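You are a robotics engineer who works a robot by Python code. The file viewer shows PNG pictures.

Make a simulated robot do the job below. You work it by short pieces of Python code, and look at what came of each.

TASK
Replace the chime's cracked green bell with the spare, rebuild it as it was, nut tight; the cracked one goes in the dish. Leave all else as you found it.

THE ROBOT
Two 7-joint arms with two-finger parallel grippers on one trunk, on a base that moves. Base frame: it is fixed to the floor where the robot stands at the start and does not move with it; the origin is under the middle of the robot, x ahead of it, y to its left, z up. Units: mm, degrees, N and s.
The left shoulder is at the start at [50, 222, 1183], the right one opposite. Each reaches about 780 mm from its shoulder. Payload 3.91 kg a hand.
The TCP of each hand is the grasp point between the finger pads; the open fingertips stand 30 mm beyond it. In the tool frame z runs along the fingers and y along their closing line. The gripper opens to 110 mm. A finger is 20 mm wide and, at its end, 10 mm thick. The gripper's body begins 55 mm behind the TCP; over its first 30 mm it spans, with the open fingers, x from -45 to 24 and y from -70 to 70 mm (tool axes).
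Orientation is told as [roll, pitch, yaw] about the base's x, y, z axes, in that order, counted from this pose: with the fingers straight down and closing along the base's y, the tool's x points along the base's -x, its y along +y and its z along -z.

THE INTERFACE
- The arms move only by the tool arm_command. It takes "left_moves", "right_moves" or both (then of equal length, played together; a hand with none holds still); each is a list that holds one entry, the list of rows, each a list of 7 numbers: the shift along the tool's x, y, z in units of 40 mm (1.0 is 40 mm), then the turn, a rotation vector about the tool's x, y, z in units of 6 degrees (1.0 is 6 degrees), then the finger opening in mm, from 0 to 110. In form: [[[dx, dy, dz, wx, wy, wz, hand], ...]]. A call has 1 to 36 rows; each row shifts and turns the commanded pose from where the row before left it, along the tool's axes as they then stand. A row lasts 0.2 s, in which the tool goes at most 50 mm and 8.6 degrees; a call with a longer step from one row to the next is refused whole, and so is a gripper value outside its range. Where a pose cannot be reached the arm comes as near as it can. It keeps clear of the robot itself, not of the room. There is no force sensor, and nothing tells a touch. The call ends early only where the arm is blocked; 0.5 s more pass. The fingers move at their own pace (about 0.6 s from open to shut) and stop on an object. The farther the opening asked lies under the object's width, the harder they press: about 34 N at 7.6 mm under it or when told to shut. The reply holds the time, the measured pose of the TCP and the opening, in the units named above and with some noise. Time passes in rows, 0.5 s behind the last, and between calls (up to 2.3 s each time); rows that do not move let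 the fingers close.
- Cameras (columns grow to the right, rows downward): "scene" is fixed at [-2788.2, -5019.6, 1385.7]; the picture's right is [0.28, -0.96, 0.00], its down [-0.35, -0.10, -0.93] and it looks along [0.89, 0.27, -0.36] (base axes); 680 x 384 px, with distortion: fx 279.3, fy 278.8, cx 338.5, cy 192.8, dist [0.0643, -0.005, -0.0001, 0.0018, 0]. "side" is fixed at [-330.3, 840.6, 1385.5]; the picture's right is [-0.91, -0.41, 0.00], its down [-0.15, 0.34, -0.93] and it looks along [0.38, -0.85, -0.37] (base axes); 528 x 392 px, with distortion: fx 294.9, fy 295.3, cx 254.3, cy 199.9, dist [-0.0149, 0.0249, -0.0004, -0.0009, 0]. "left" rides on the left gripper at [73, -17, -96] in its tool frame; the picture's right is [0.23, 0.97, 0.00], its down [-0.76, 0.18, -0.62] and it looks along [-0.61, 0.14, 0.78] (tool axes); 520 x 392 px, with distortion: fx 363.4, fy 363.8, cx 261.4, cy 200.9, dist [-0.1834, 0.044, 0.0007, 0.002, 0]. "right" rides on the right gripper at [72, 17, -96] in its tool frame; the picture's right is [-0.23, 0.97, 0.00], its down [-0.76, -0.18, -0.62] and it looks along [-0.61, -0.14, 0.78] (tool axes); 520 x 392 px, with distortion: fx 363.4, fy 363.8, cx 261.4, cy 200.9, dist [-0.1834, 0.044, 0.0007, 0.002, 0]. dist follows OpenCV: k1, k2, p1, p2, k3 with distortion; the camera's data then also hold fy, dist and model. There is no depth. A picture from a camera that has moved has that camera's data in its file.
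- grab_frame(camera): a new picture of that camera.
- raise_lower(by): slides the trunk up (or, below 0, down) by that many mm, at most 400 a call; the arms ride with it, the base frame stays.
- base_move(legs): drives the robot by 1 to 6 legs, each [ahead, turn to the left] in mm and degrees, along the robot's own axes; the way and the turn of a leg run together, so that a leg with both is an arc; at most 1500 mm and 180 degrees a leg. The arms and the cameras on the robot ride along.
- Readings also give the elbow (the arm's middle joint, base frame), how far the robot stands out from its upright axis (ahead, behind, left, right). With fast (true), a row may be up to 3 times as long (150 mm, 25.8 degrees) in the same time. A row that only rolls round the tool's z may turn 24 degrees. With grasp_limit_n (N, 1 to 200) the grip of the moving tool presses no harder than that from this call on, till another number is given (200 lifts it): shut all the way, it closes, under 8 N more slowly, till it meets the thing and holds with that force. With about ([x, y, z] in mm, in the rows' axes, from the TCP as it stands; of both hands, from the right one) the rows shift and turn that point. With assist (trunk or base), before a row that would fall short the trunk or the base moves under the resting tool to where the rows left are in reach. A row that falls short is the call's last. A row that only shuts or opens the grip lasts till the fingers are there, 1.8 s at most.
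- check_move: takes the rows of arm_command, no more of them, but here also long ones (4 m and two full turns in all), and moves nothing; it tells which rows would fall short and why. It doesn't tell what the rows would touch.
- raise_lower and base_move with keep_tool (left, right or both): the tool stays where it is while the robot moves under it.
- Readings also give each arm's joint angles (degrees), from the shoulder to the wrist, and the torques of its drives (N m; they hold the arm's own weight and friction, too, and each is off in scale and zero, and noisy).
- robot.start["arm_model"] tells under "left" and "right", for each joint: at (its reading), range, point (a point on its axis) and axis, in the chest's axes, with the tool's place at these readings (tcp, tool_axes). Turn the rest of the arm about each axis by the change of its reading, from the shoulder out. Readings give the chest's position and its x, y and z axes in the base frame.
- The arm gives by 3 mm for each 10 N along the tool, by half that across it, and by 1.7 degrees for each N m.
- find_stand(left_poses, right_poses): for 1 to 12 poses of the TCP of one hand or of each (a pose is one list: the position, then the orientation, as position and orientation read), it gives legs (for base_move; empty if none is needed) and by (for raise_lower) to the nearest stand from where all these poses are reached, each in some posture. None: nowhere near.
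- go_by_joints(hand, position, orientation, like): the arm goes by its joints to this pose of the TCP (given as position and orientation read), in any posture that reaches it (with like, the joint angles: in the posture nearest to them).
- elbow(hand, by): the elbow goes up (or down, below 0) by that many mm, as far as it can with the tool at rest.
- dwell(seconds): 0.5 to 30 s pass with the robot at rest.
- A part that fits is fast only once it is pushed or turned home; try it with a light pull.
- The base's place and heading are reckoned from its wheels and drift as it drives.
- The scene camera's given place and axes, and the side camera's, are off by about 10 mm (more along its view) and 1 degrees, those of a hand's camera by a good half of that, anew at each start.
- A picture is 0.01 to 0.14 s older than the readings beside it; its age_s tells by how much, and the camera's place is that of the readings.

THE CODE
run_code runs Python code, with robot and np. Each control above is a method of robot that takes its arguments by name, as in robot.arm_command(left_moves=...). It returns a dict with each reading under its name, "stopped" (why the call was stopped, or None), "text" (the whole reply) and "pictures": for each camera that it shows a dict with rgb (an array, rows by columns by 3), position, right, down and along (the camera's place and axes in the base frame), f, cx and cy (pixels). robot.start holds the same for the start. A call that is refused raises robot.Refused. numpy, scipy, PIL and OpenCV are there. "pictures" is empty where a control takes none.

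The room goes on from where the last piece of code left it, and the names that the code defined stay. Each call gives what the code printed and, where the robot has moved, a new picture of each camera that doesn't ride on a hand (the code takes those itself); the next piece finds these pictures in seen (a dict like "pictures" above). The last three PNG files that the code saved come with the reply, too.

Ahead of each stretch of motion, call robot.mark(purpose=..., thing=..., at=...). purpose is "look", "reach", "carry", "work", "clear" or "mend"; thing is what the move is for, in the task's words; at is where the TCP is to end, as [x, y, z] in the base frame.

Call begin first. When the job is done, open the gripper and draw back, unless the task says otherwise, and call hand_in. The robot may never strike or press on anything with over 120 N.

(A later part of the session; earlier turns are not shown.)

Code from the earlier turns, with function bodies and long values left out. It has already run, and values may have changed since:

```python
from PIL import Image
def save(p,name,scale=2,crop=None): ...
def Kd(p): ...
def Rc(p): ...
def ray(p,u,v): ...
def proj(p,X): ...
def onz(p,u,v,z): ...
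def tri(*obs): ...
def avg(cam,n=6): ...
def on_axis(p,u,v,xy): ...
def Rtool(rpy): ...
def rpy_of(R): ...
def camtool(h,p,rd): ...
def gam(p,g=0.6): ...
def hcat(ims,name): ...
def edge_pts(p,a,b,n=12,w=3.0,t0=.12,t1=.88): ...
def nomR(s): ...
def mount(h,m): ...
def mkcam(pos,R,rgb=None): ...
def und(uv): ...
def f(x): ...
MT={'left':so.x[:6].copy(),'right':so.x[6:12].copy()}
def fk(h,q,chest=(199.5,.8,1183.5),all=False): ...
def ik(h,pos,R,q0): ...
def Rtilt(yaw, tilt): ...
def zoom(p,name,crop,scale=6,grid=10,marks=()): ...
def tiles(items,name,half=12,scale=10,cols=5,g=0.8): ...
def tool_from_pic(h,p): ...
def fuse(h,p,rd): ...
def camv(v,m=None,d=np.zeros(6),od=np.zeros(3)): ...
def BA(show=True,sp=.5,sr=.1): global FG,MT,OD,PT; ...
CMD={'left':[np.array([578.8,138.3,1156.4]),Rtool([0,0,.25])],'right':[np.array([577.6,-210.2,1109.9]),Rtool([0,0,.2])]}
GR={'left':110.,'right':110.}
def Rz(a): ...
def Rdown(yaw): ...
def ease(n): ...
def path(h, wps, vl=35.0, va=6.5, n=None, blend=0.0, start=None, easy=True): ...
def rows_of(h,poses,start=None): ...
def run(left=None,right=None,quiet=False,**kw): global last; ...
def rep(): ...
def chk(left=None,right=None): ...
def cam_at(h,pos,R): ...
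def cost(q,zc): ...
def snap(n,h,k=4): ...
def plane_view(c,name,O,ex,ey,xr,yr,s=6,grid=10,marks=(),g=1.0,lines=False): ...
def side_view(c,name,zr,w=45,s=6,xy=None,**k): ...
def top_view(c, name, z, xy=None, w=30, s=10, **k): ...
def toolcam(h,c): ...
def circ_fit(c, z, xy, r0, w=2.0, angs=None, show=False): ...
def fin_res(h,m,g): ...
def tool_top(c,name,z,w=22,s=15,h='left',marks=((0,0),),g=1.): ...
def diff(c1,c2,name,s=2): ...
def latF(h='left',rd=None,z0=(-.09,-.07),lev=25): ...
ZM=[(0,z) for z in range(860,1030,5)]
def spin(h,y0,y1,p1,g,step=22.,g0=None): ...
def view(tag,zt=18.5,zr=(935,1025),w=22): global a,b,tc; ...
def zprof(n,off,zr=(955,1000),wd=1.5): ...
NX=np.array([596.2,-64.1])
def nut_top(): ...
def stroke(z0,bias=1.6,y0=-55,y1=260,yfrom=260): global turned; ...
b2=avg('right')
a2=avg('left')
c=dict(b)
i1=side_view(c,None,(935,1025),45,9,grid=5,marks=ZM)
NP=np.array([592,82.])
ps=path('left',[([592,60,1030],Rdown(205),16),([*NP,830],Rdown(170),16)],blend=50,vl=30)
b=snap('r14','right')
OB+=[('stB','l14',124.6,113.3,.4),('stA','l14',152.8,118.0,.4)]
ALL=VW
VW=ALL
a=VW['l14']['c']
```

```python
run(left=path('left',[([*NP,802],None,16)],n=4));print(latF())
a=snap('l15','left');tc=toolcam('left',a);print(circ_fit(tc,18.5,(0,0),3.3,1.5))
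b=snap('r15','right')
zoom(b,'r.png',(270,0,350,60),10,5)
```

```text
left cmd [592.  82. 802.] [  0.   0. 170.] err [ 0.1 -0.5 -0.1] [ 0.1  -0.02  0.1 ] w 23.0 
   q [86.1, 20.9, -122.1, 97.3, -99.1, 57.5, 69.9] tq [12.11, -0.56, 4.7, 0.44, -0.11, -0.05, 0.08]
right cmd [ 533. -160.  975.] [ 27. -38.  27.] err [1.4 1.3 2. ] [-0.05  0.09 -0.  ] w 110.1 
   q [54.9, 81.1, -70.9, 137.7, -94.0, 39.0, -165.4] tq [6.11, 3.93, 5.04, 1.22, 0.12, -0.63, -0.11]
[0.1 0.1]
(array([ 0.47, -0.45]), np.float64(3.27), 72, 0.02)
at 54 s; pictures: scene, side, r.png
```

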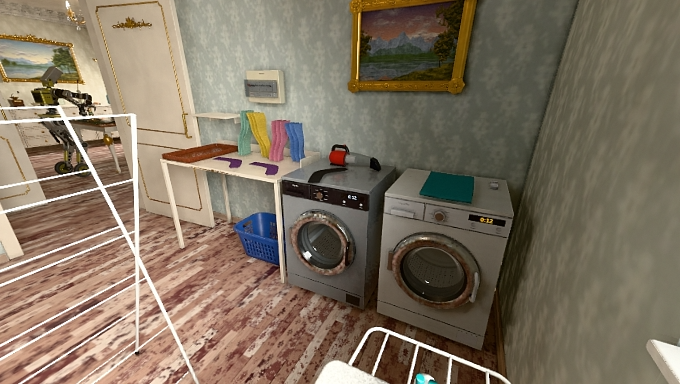

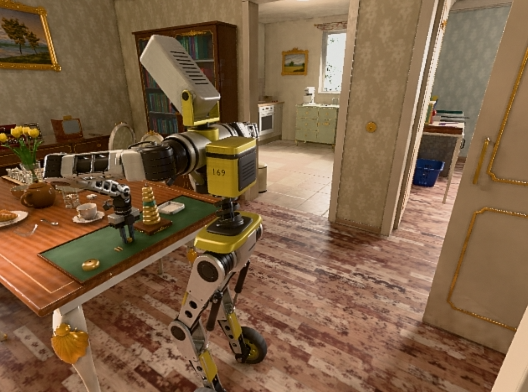

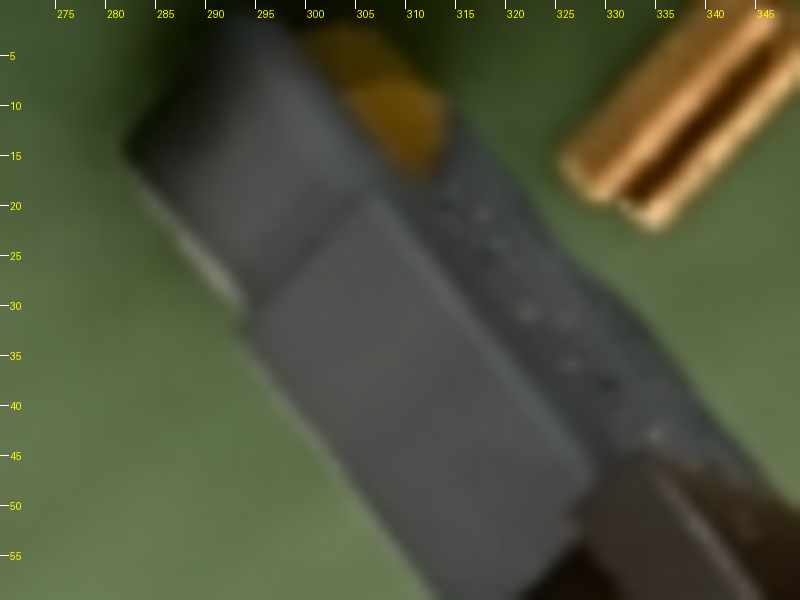

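```python
robot.mark(purpose='clear',thing='the nut',at=[592,82,830])
P=CMD['left'][0].copy();R_=CMD['left'][1]
run(left=[(P,R_,36),(P+[0,0,8],R_,38),(P+[0,0,25],R_,42)],quiet=True)
a=snap('l16','left');tc=toolcam('left',a);i0=tool_top(a,None,43.5)
print(circ_fit(tc,43.5,(0,0),3.3,1.5),circ_fit(tc,43.5,(0,0),13,1.5))
robot.mark(purpose='reach',thing='the top bell',at=[596,-64,977])
YB=137
ps=path('left',[([594,65,1040],Rdown(150),52),([*NX,1045],Rdown(YB),54),([*NX,997],None,54)],blend=35,vl=32)
print(len(ps),[q[0].round().tolist() for q in ps])
run(left=ps)
view('17',zt=12)
i1=Image.open('s.png');hcat([i0,Image.fromarray(a['rgb']).resize((1040,784))],'l.png')
```

```text
(array([ 0.26, -0.01]), np.float64(3.32), 72, 0.06) (array([0.22, 0.  ]), np.float64(12.94), 72, 0.1)
13 [[592.0, 81.0, 845.0], [592.0, 79.0, 869.0], [593.0, 76.0, 898.0], [593.0, 74.0, 931.0], [593.0, 71.0, 966.0], [594.0, 68.0, 1003.0], [594.0, 56.0, 1031.0], [595.0, 27.0, 1041.0], [595.0, -8.0, 1043.0], [596.0, -39.0, 1042.0], [596.0, -57.0, 1032.0], [596.0, -64.0, 1015.0], [596.0, -64.0, 997.0]]
left cmd [596.2 -64.1 997. ] [  0.   0. 137.] err [-1.1 -0.8 -0.6] [ 0.28  0.01 -0.1 ] w 53.7 
   q [103.6, 1.0, -104.6, 86.9, -75.2, 77.0, 39.1] tq [12.66, 1.44, 5.29, -1.42, -0.12, -0.12, 0.08]
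right cmd [ 533. -160.  975.] [ 27. -38.  27.] err [1.5 1.2 2.1] [-0.05  0.09 -0.  ] w 110.1 
   q [56.3, 81.1, -72.9, 137.6, -94.3, 38.4, -165.5] tq [5.92, 3.92, 5.01, 1.14, 0.15, -0.68, -0.13]
at 58 s; pictures: scene, side, s.png, l.png
```

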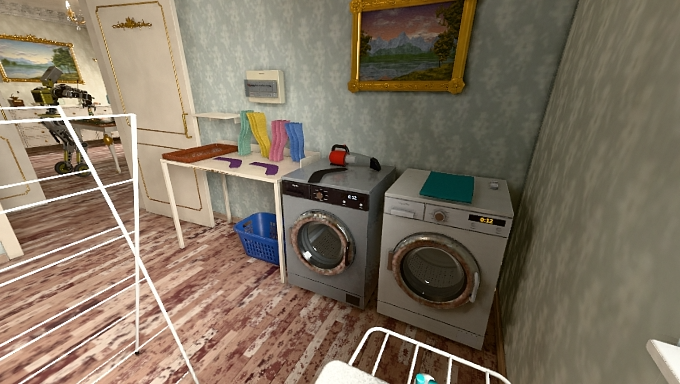

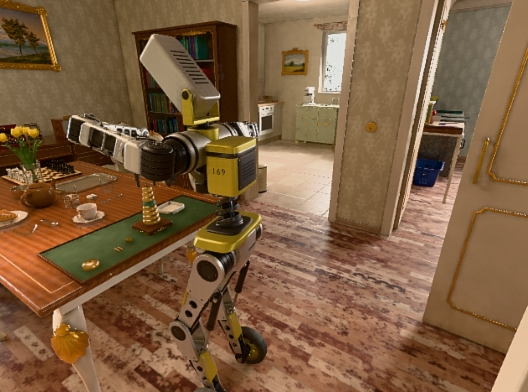

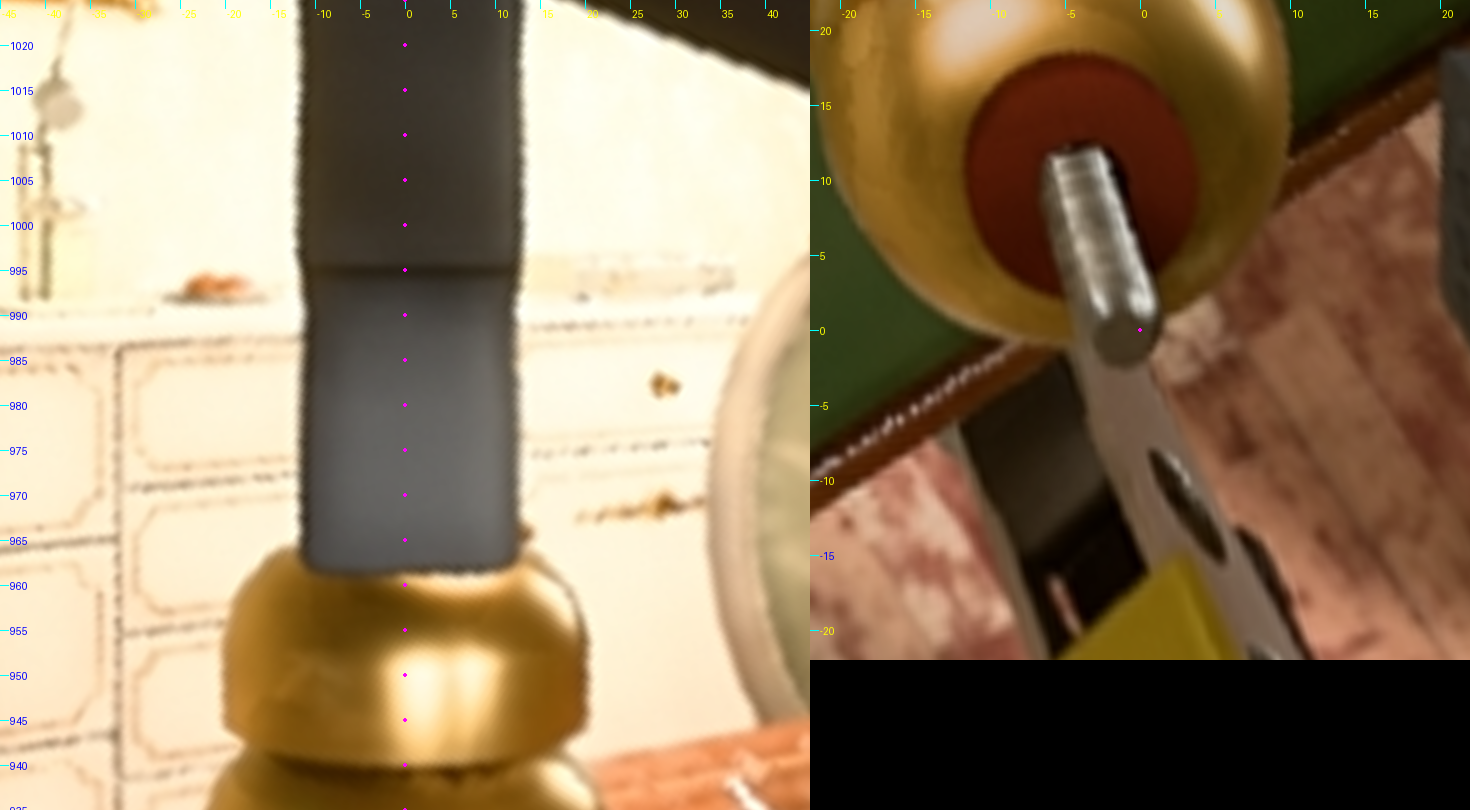

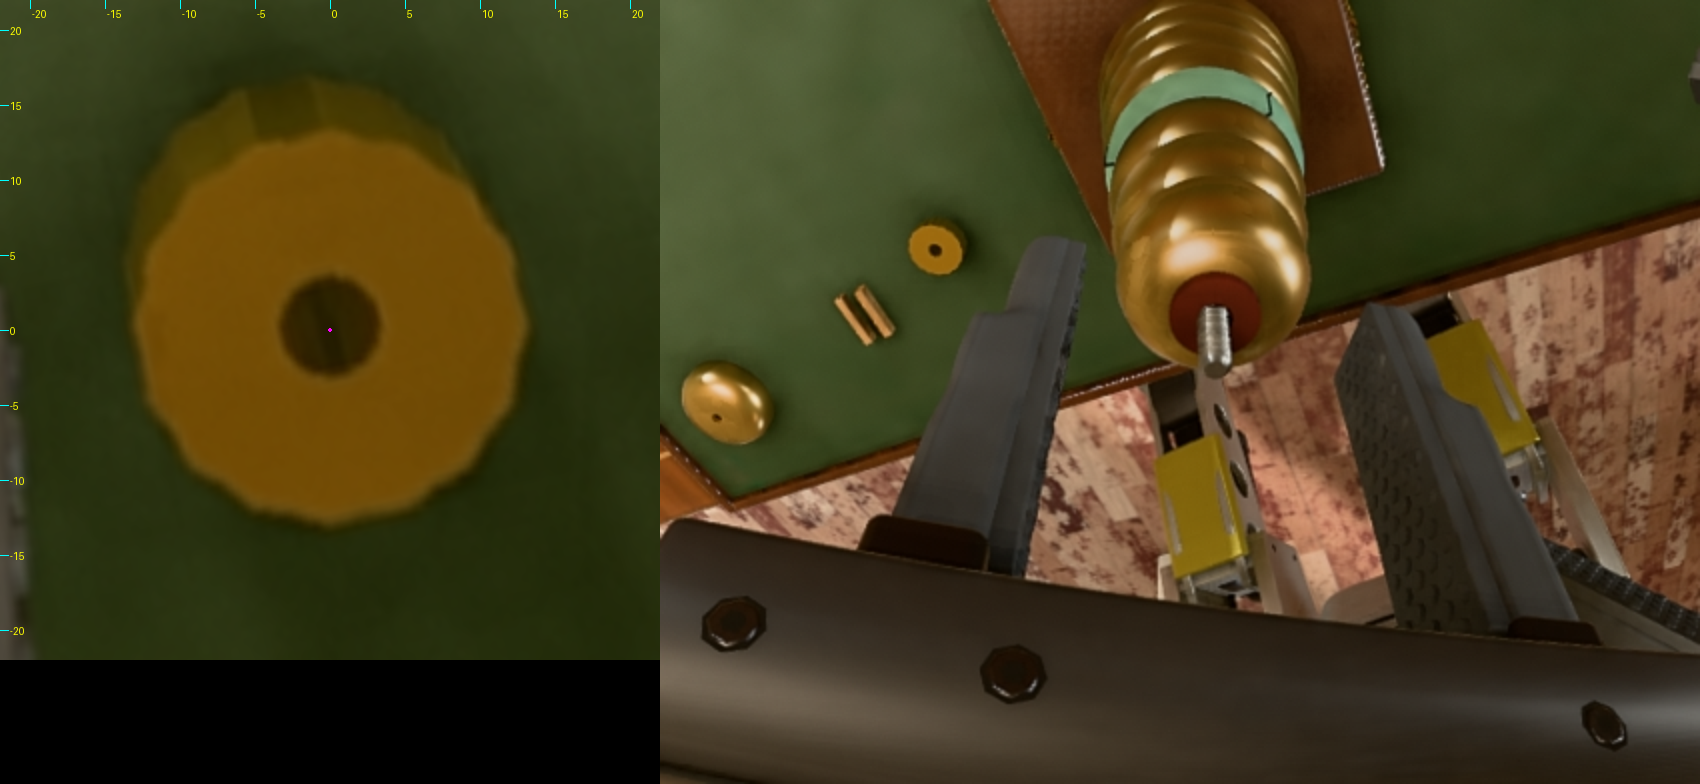

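```python
print(circ_fit(tc,29,(-.8,-.5),8.5,1.2,angs=np.r_[-150:150:5]))
tgt=CMD['left'][0]+CMD['left'][1]@np.array([-.6,-.7,20]);R_=CMD['left'][1]
ps=path('left',[(tgt,None,48)],n=3)
run(left=ps)
view('18',zt=9,w=26)
print('tip',onz(tc,*proj(tc,[0,0,-8])[0],-8),circ_fit(tc,9,(0,0),8.5,1.5,angs=np.r_[-150:150:5]),circ_fit(tc,-7.7,(0,0),2.1,1.0,angs=np.r_[90:270:5]))
```

```text
(array([ 0.18, -0.72]), np.float64(9.32), 49, 0.22)
left cmd [596.2 -63.2 977. ] [  0.   0. 137.] err [-0.3 -1.3 -0.5] [ 0.21 -0.06 -0.1 ] w 47.5 
   q [101.8, 1.0, -106.1, 87.3, -77.0, 75.2, 39.7] tq [11.84, 0.6, 5.19, -1.64, -0.14, -0.07, 0.08]
right cmd [ 533. -160.  975.] [ 27. -38.  27.] err [1.4 1.2 2. ] [-0.05  0.09 -0.  ] w 110.1 
   q [56.3, 81.1, -72.9, 137.6, -94.3, 38.4, -165.5] tq [6.1, 3.72, 4.89, 1.32, 0.11, -0.62, -0.1]
tip [ 2.74269496e-11 -3.14521742e-11 -8.00000000e+00] (array([ 1.65, -0.01]), np.float64(9.01), 46, 0.09) (array([ 1.45, -0.12]), np.float64(2.32), 27, 0.06)
at 60 s; pictures: scene, side, s.png
```

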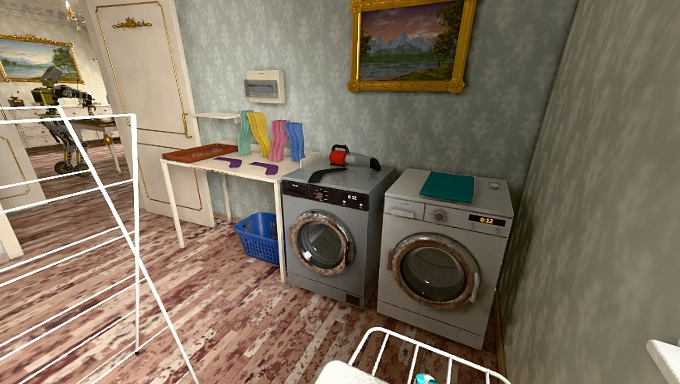

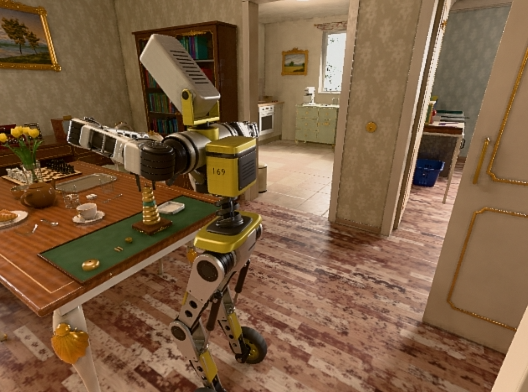

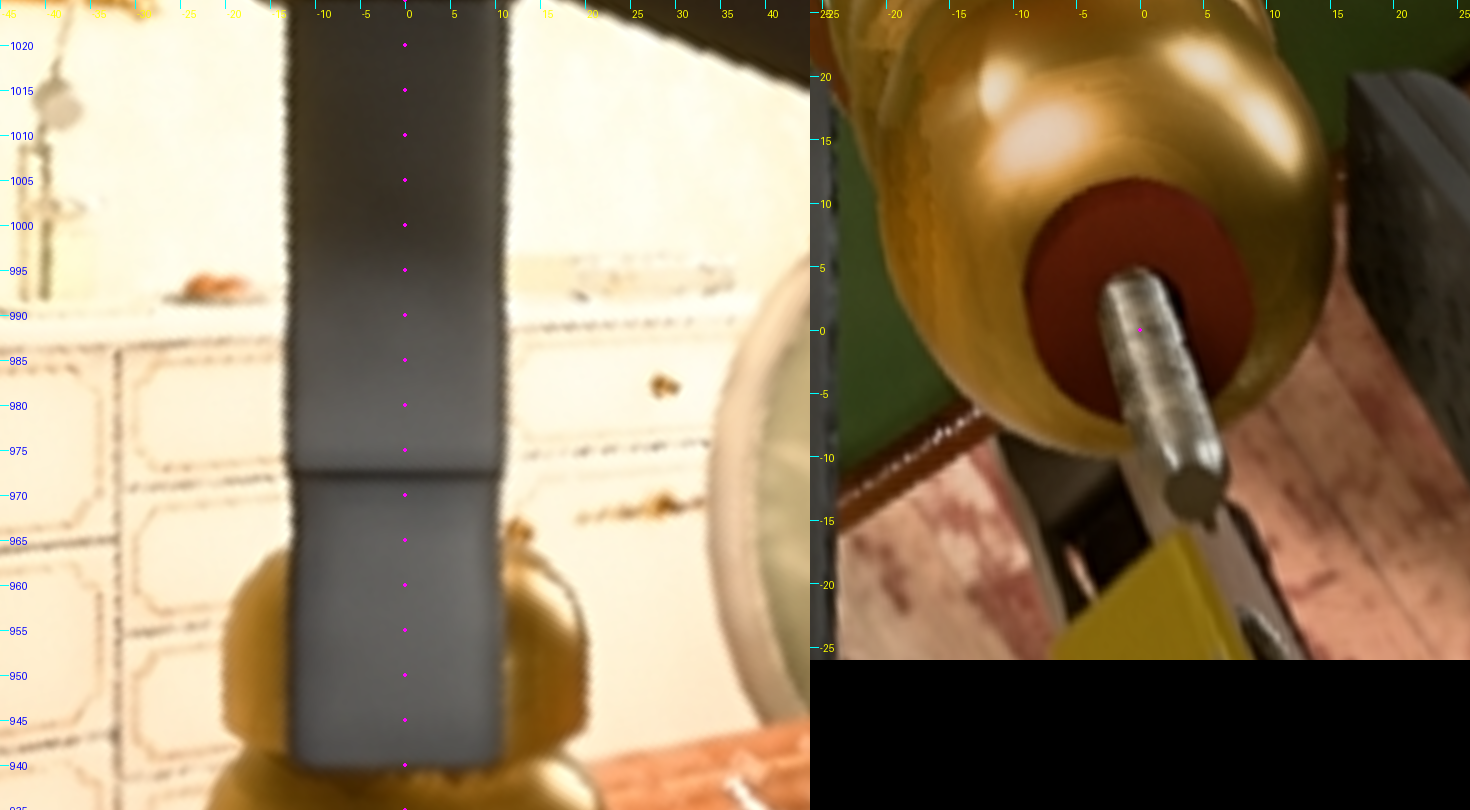

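```python
robot.mark(purpose='carry',thing='the top bell with its washer',at=[660,85,802])
P=CMD['left'][0].copy();R_=CMD['left'][1]
run(left=[(P,R_,42),(P,R_,34),(P,R_,34)],quiet=True);print(latF(),last['left_width'])
run(left=path('left',[(P+[.4,-.5,52],None,34)],n=7));print(latF())
view('19',zt=9,w=26,zr=(935,1030))
print(circ_fit(tc,9,(1,0),8.5,1.5),circ_fit(tc,9,(1,0),3.3,1.2))
save(a,'l.png')
```

```text
[-0.1  0.2] 39.7
left cmd [ 596.6  -63.7 1029. ] [  0.   0. 137.] err [0.6 0.4 0.5] [ 0.21 -0.06 -0.  ] w 39.7 
   q [106.4, 2.0, -101.8, 86.7, -72.7, 80.4, 38.3] tq [12.5, 1.6, 5.63, -1.97, -0.04, 0.03, 0.01]
right cmd [ 533. -160.  975.] [ 27. -38.  27.] err [1.4 1.2 2. ] [-0.05  0.09 -0.  ] w 110.1 
   q [56.3, 81.1, -72.9, 137.6, -94.3, 38.4, -165.5] tq [6.14, 3.7, 4.9, 1.26, 0.1, -0.64, -0.13]
[-0.3  0.4]
(array([ 1.29, -0.36]), np.float64(8.95), 57, 0.09) (array([ 1.33, -0.32]), np.float64(3.46), 72, 0.04)
at 62 s; pictures: scene, side, s.png, l.png
```

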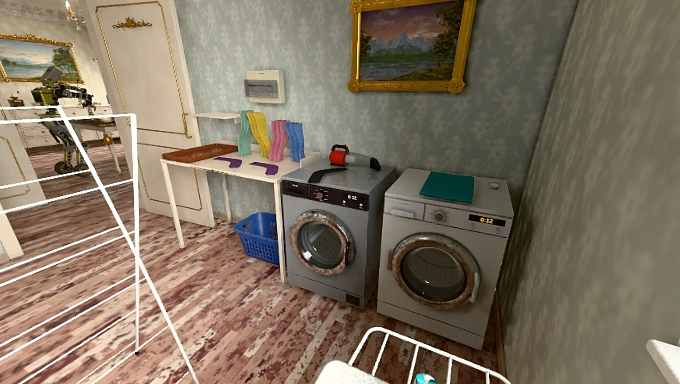

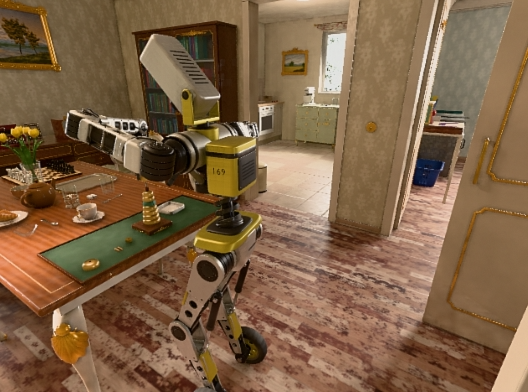

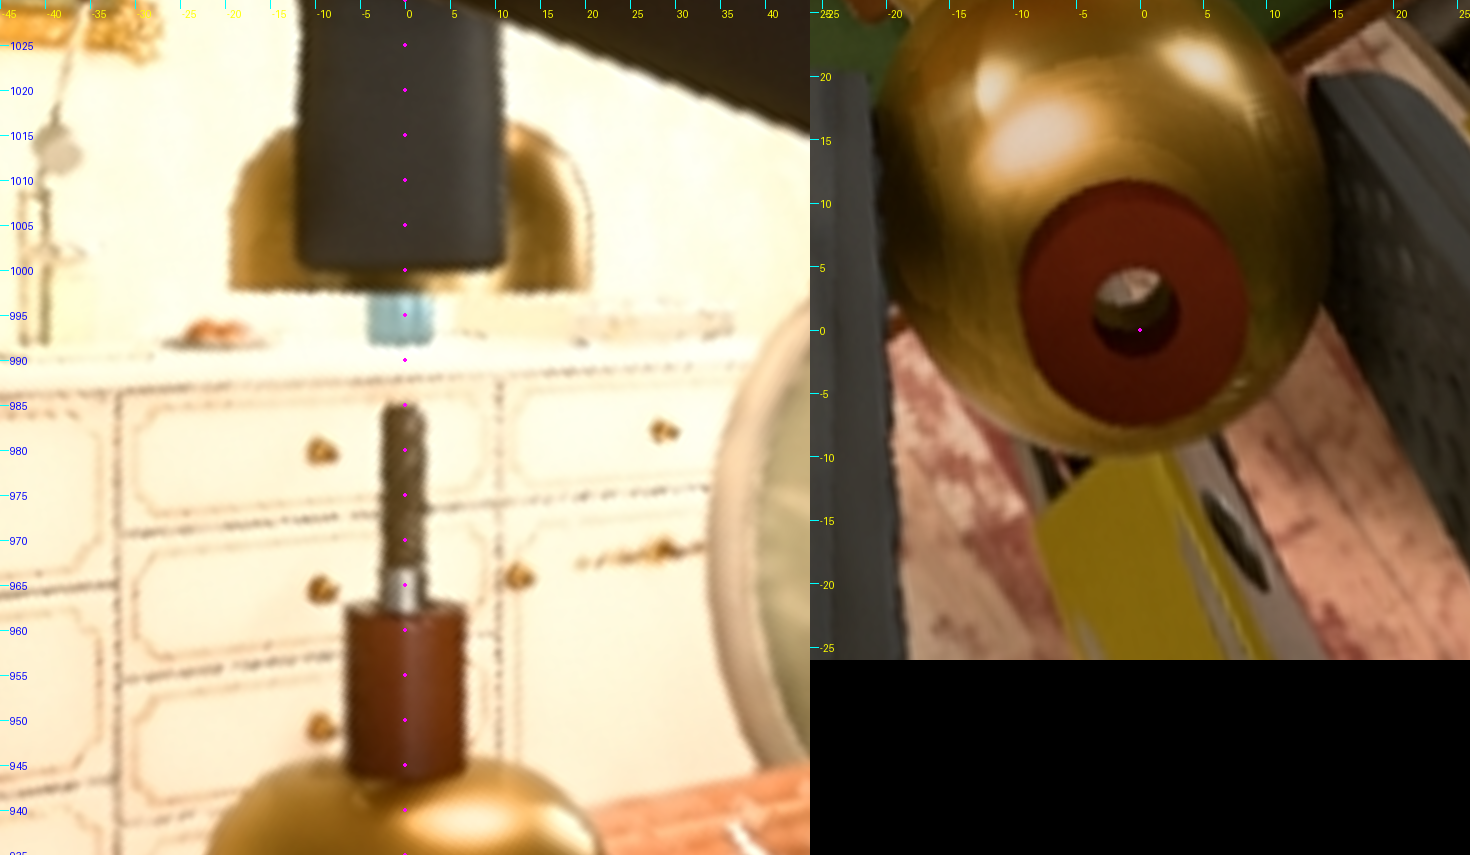

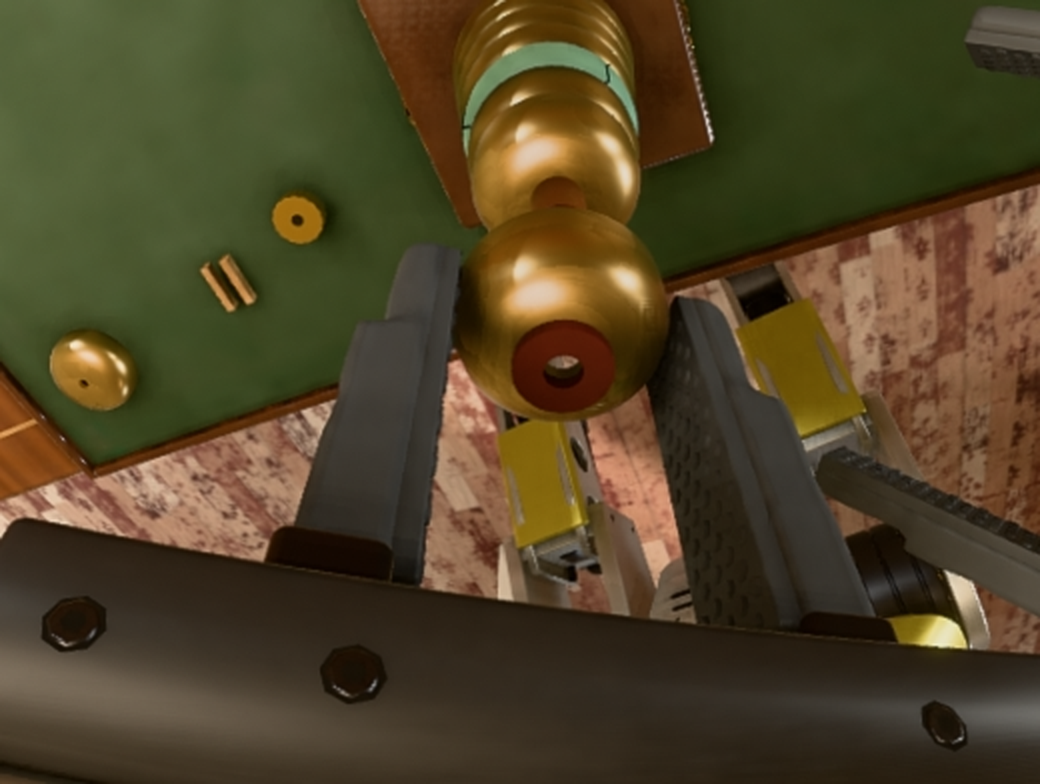

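```python
SP={1:np.array([660,85.]),2:np.array([680,162.]),3:np.array([700,243.])}
ps=path('left',[([625,40,1032],None,34),([*SP[1],930],None,34),([*SP[1],812],None,34)],blend=40,vl=26)+path('left',[([*SP[1],800.8],None,34)],n=2,start=(np.r_[SP[1],812],CMD['left'][1]))
print([q[0].round().tolist() for q in ps])
run(left=ps);print(latF())
a=snap('l20','left');tc=toolcam('left',a);print(circ_fit(tc,9,(1,0),3.3,1.2));save(a,'l.png')
```

```text
[[601.0, -49.0, 1029.0], [606.0, -31.0, 1030.0], [612.0, -9.0, 1031.0], [619.0, 15.0, 1029.0], [626.0, 36.0, 1020.0], [635.0, 52.0, 1002.0], [644.0, 65.0, 976.0], [652.0, 75.0, 950.0], [658.0, 82.0, 922.0], [660.0, 85.0, 895.0], [660.0, 85.0, 869.0], [660.0, 85.0, 846.0], [660.0, 85.0, 827.0], [660.0, 85.0, 812.0], [660.0, 85.0, 806.0], [660.0, 85.0, 801.0]]
left cmd [660.   85.  800.8] [  0.   0. 137.] err [-0.1 -1.5 -0. ] [ 0.21  0.08 -0.  ] w 39.7 
   q [82.6, 17.7, -117.4, 79.6, -92.1, 59.8, 20.9] tq [13.46, -0.49, 4.86, -0.55, -0.2, -0.13, 0.03]
right cmd [ 533. -160.  975.] [ 27. -38.  27.] err [1.5 1.3 2.1] [-0.05  0.09 -0.  ] w 110.1 
   q [56.0, 81.0, -73.1, 137.5, -94.7, 38.1, -165.5] tq [6.19, 4.08, 5.03, 1.35, 0.11, -0.64, -0.1]
[0.7 0. ]
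(array([ 1.16, -0.32]), np.float64(3.46), 72, 0.04)
at 66 s; pictures: scene, side, l.png
```

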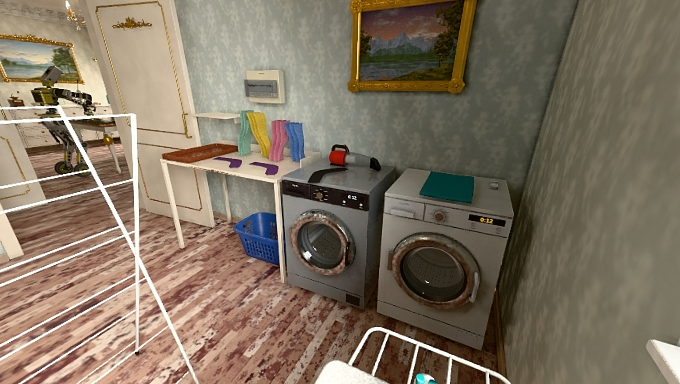

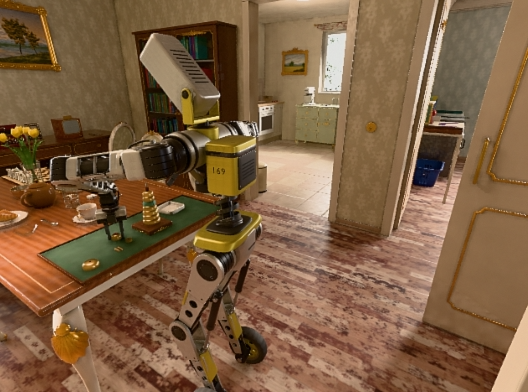

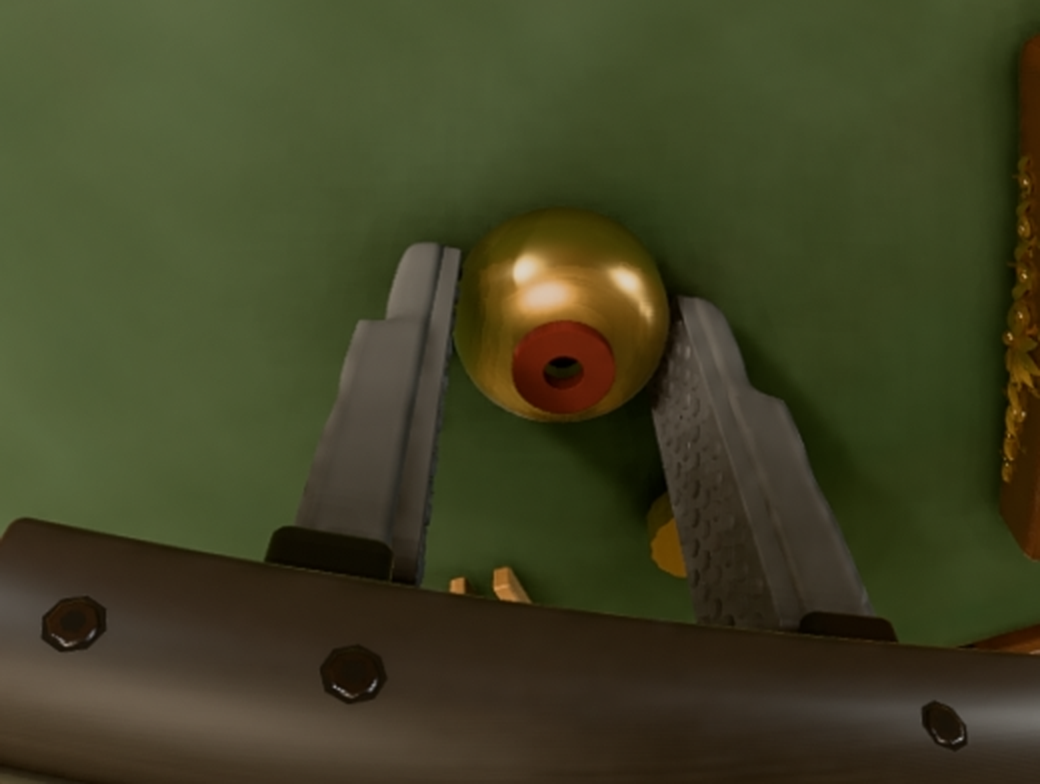

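```python
def leave(op,up=25):
    P=CMD['left'][0].copy();R_=CMD['left'][1]
    return [(P,R_,op-4),(P,R_,op),(P+[0,0,8],R_,op)],(P+[0,0,8],R_)
def to_rod(z,op,xy,start,yaw=YB):
    p=start[0];GR['left']=op
    ps=path('left',[([p[0],p[1],880],None,op),([(p[0]+596)/2,max(45,p[1]-70),1035],Rdown(yaw),op),([*xy,1045],None,op),([*xy,z+25],None,op)],blend=30,vl=34,start=start)
    return ps+path('left',[([*xy,z],None,op)],n=3,start=ps[-1][:2])
robot.mark(purpose='reach',thing='the second bell',at=[596,-64,957])
p0,st=leave(54);RX=np.array([596.5,-63.8])
ps=p0+to_rod(956.5,57,RX,st);print([q[0].round().tolist() for q in ps])
run(left=ps)
view('21',zt=-6,w=26,zr=(905,1000))
print(circ_fit(tc,-6,(0,0),6.7,1.5,angs=np.r_[-120:120:5]))
save(a,'l.png')
```

```text
[[660.0, 85.0, 801.0], [660.0, 85.0, 801.0], [660.0, 85.0, 809.0], [660.0, 85.0, 828.0], [660.0, 85.0, 854.0], [658.0, 82.0, 884.0], [652.0, 76.0, 917.0], [645.0, 66.0, 952.0], [637.0, 57.0, 989.0], [629.0, 44.0, 1023.0], [620.0, 16.0, 1038.0], [609.0, -19.0, 1041.0], [601.0, -49.0, 1040.0], [597.0, -62.0, 1024.0], [596.0, -64.0, 1001.0], [596.0, -64.0, 982.0], [596.0, -64.0, 974.0], [596.0, -64.0, 964.0], [596.0, -64.0, 956.0]]
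left cmd [596.5 -63.8 956.5] [  0.   0. 137.] err [ 0.7 -0.1 -0.6] [ 0.07 -0.07 -0.  ] w 57.1 
   q [99.5, 0.4, -107.9, 86.8, -79.2, 73.1, 40.0] tq [12.43, 0.37, 5.53, -0.74, -0.13, -0.12, 0.09]
right cmd [ 533. -160.  975.] [ 27. -38.  27.] err [1.5 1.2 2. ] [-0.05  0.09 -0.  ] w 110.1 
   q [56.1, 81.0, -73.0, 137.5, -94.5, 38.3, -165.5] tq [6.09, 3.82, 5.03, 1.32, 0.12, -0.64, -0.13]
(array([-0.53,  0.87]), np.float64(7.0), 48, 0.06)
at 70 s; pictures: scene, side, s.png, l.png
```

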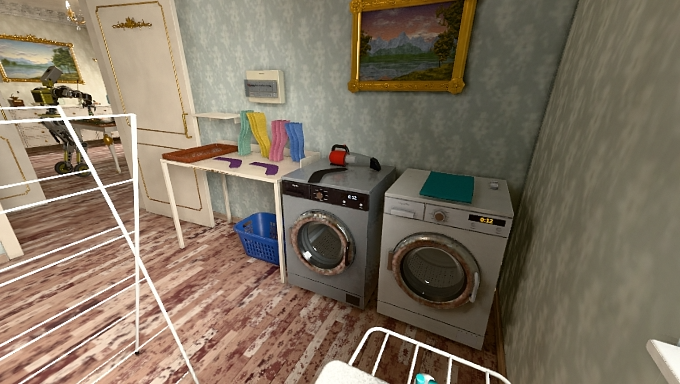

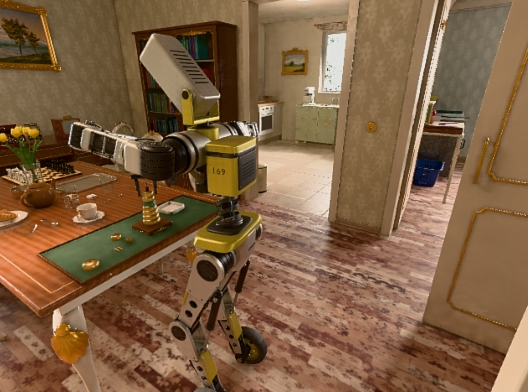

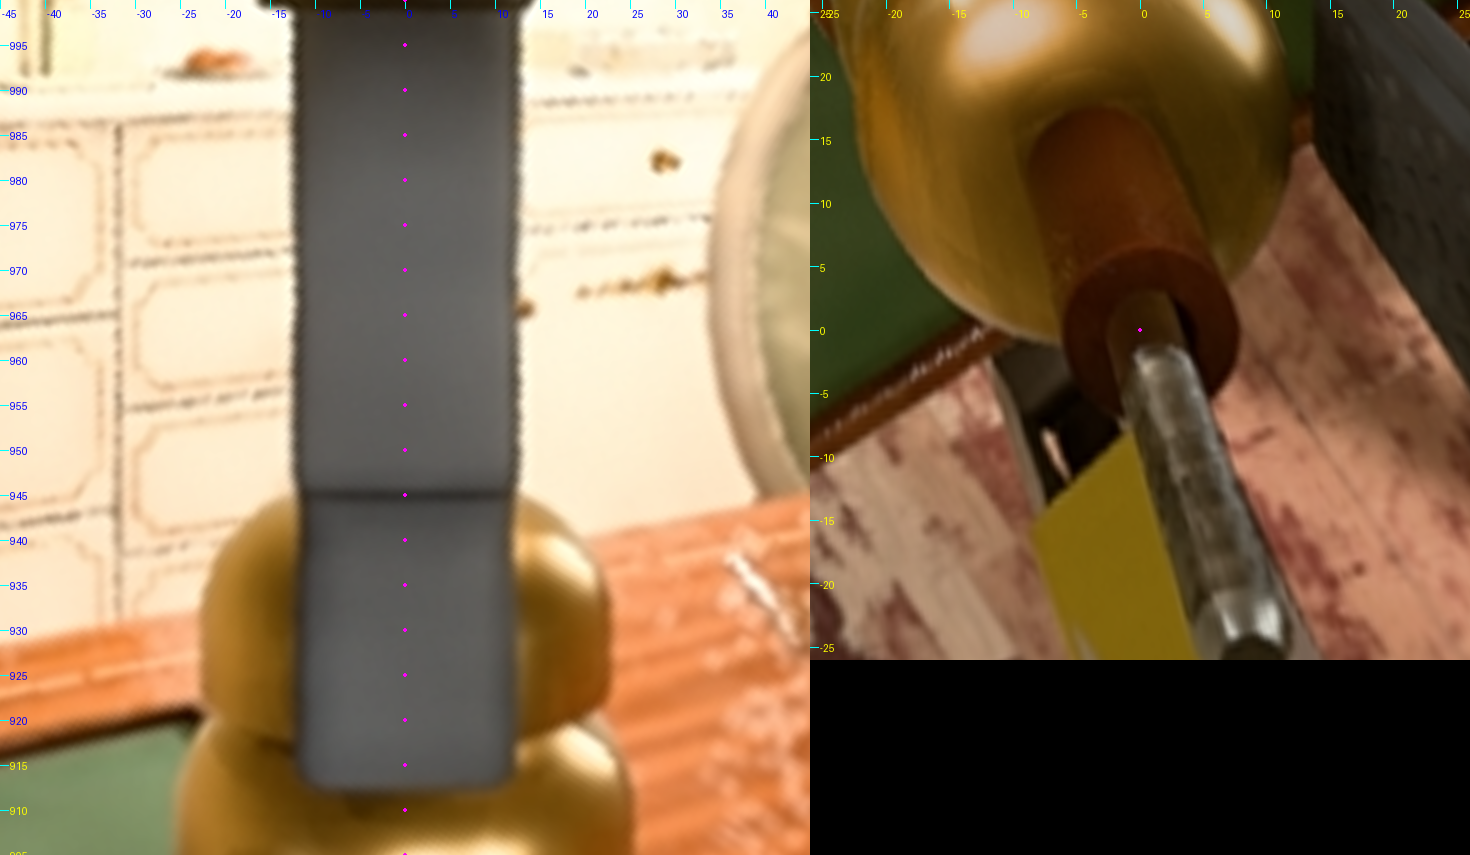

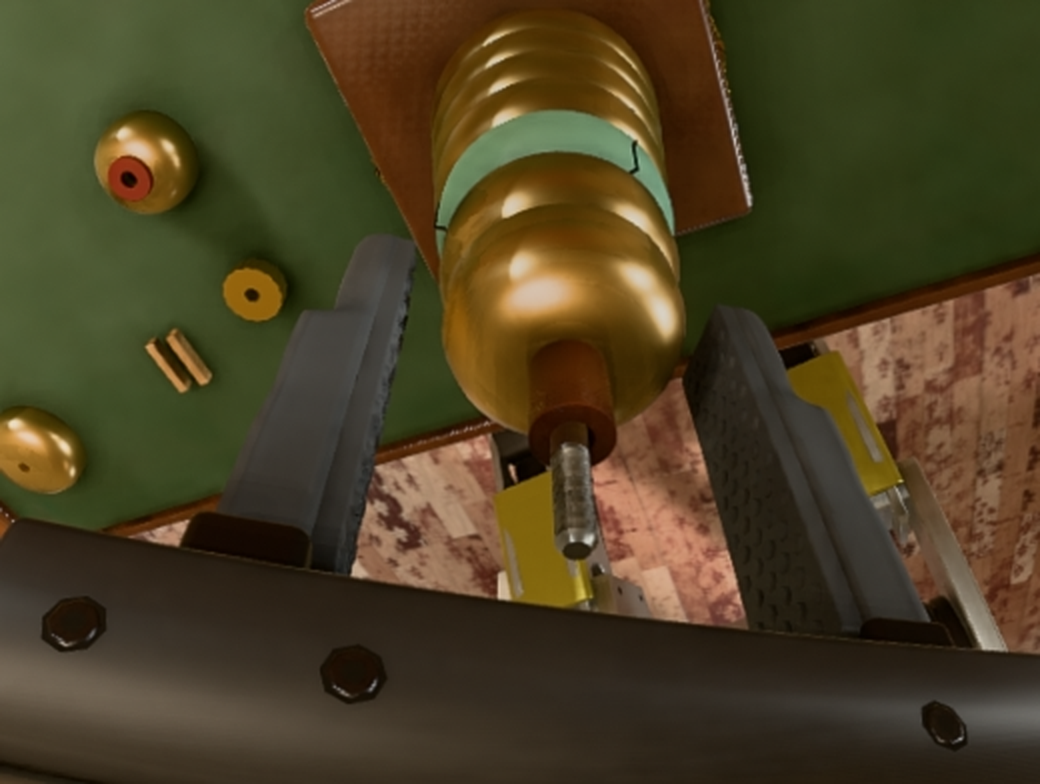

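```python
def rod_y(tc,z0,z1,guess=(0,0),r=2.5):
    # rod's two silhouette edges between tool heights z0..z1 -> its plane; returns y at x=guess x
    A=np.array([*guess,z0]);B=np.array([*guess,z1]);d=np.r_[np.array(guess)-tc['position'][:2],0];d/=np.linalg.norm(d);n=np.cross([0,0,1],d);o=[]
    for s in(-1,1):
        e=edge_pts(tc,proj(tc,A+s*r*n)[0],proj(tc,B+s*r*n)[0],10,w=4,t0=0,t1=1)
        rr=und(e)@Rc(tc).T;t=(guess[0]-tc['position'][0])/rr[:,0];o.append(np.median(tc['position'][1]+t*rr[:,1]))
    return round(np.mean(o),2),round(abs(o[0]-o[1]),2)
print(rod_y(tc,-12,-26,(-.3,0)))
robot.mark(purpose='carry',thing='the second bell with its sleeve',at=[680,162,801])
R_=CMD['left'][1];P=CMD['left'][0]+R_@np.array([0,.4,0])
run(left=[(P,R_,49),(P,R_,45),(P,R_,39),(P,R_,39)],quiet=True);print(latF(),last['left_width'])
run(left=path('left',[(P+[0,0,72],None,39)],n=9));print(latF())
view('22',zt=-6,w=26,zr=(915,1030))
print(circ_fit(tc,-6,(0,0),6.9,1.5),circ_fit(tc,-6,(0,0),3.4,1.2))
save(a,'l.png')
```

```text
(np.float64(0.32), np.float64(6.4))
[-0.  0.] 45.5
left cmd [ 596.2  -64.1 1028.5] [  0.   0. 137.] err [ 1.  -0.4  1.9] [ 0.07 -0.07 -0.  ] w 45.5 
   q [106.2, 1.9, -101.7, 86.9, -73.2, 80.3, 38.7] tq [13.06, 1.0, 5.64, -1.89, -0.03, 0.06, 0.01]
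right cmd [ 533. -160.  975.] [ 27. -38.  27.] err [1.4 1.2 2. ] [-0.05  0.09 -0.  ] w 110.1 
   q [56.1, 81.0, -73.0, 137.5, -94.5, 38.3, -165.5] tq [6.21, 3.66, 5.19, 1.36, 0.11, -0.61, -0.1]
[-0.4  0.6]
(array([ 0.61, -0.31]), np.float64(6.88), 68, 0.06) (array([ 0.52, -0.24]), np.float64(3.39), 72, 0.04)
at 74 s; pictures: scene, side, s.png, l.png
```

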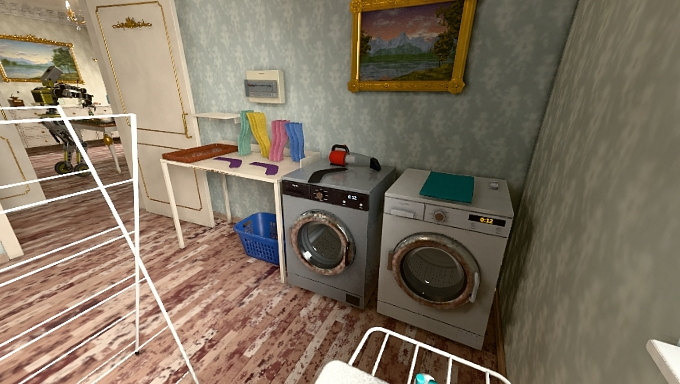

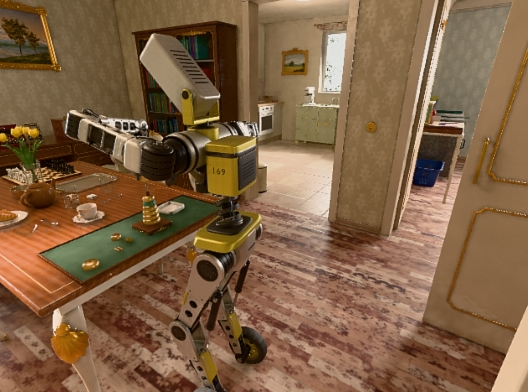

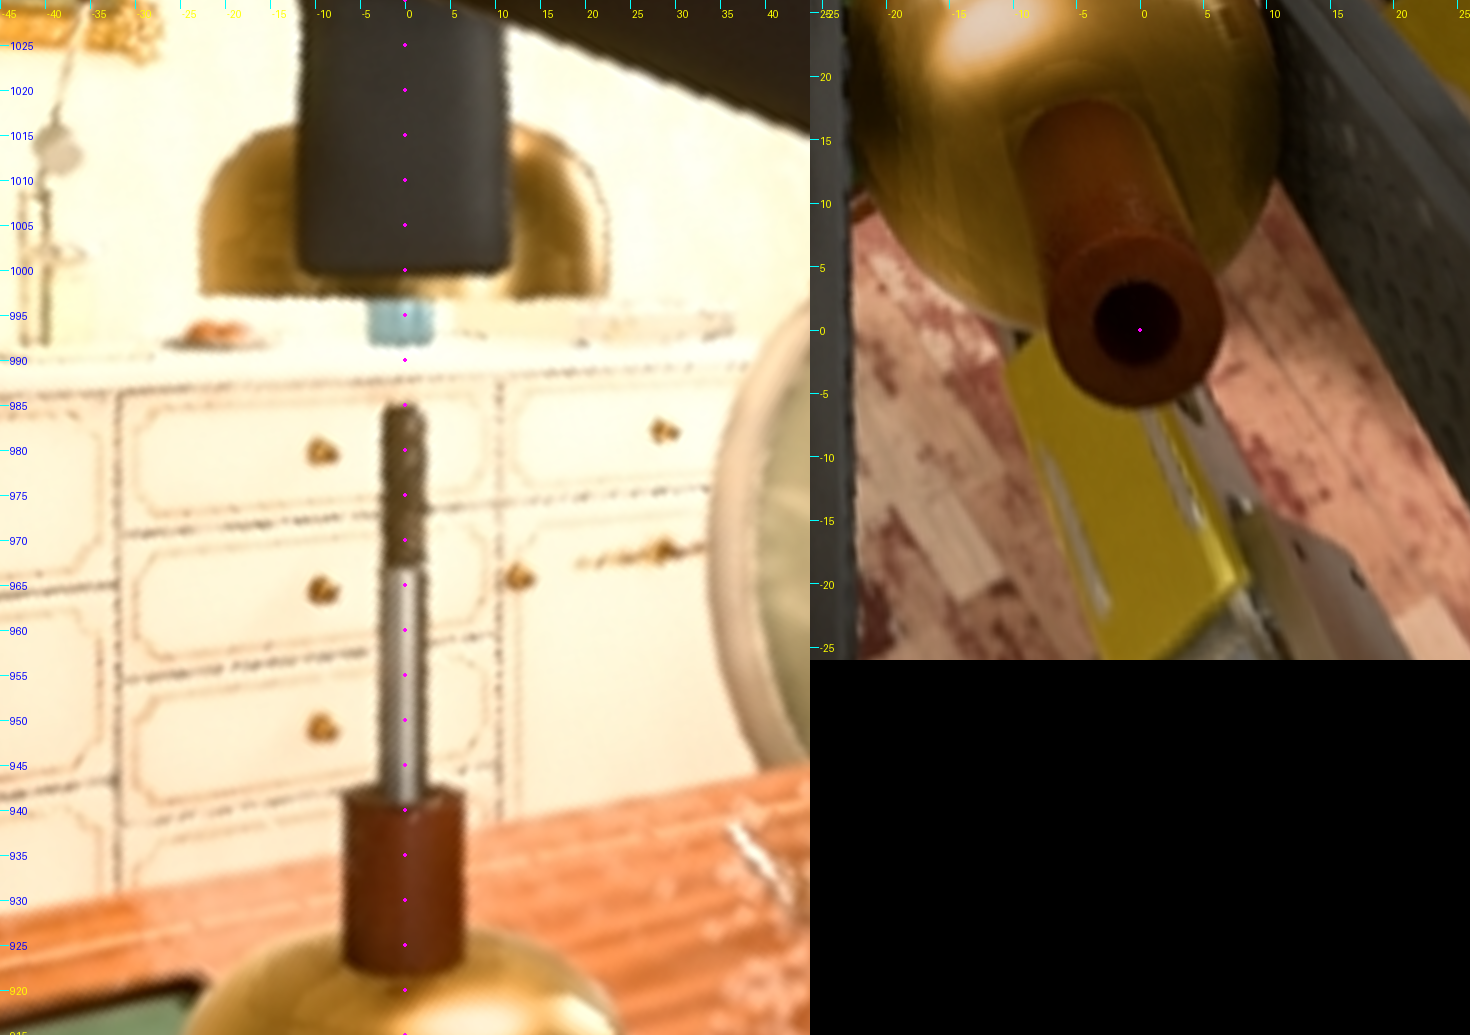

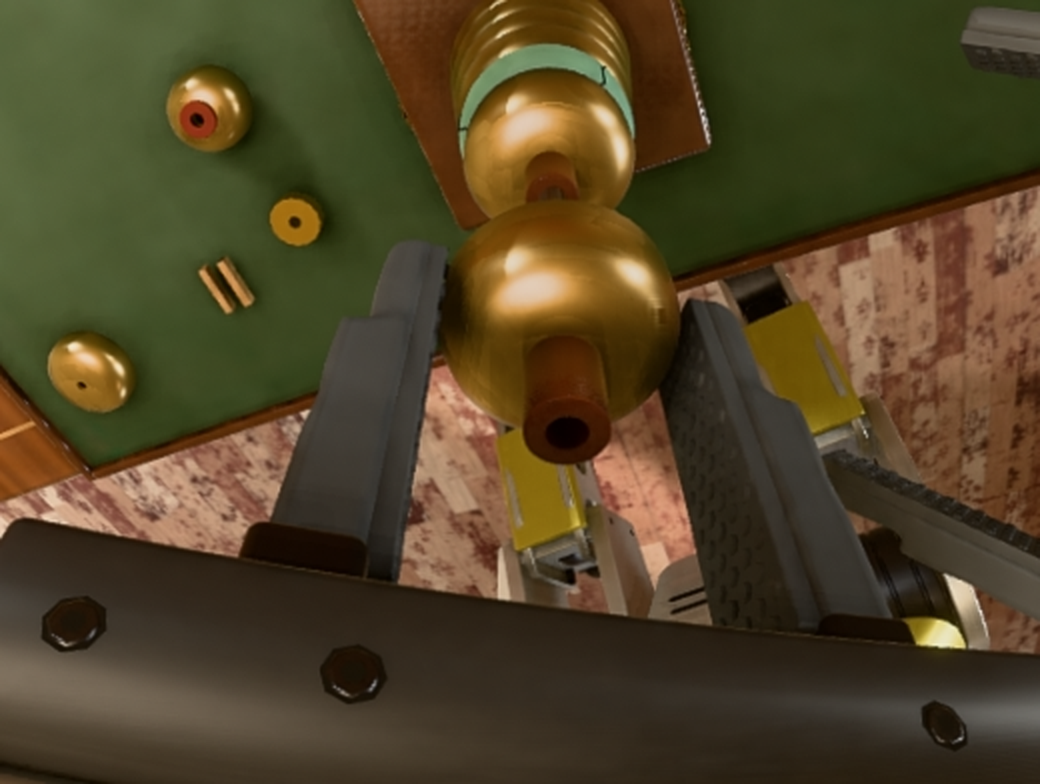

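```python
def to_mat(xy,z,g):
    ps=path('left',[([625,45,1032],None,g),([*xy,940],None,g),([*xy,z+11],None,g)],blend=40,vl=26)
    return ps+path('left',[([*xy,z],None,g)],n=2,start=ps[-1][:2])
run(left=to_mat(SP[2],800.9,39));print(latF())
a=snap('l23','left');tc=toolcam('left',a);print(circ_fit(tc,-6,(0.5,0),3.4,1.2));save(a,'l0.png')
```

```text
left cmd [680.  162.  800.9] [  0.   0. 137.] err [ 0.2 -0.2  2. ] [ 0.07 -0.07 -0.1 ] w 45.5 
   q [82.2, 28.2, -116.1, 79.5, -92.0, 59.5, 10.2] tq [13.35, -0.46, 5.14, -0.32, -0.16, -0.12, 0.06]
right cmd [ 533. -160.  975.] [ 27. -38.  27.] err [1.5 1.3 2. ] [-0.05  0.09 -0.  ] w 110.1 
   q [56.0, 81.0, -73.1, 137.5, -94.7, 38.2, -165.5] tq [6.09, 3.69, 5.13, 1.42, 0.14, -0.62, -0.12]
[0.4 0. ]
(array([ 0.6 , -0.32]), np.float64(3.4), 72, 0.04)
at 78 s; pictures: scene, side, l0.png
```

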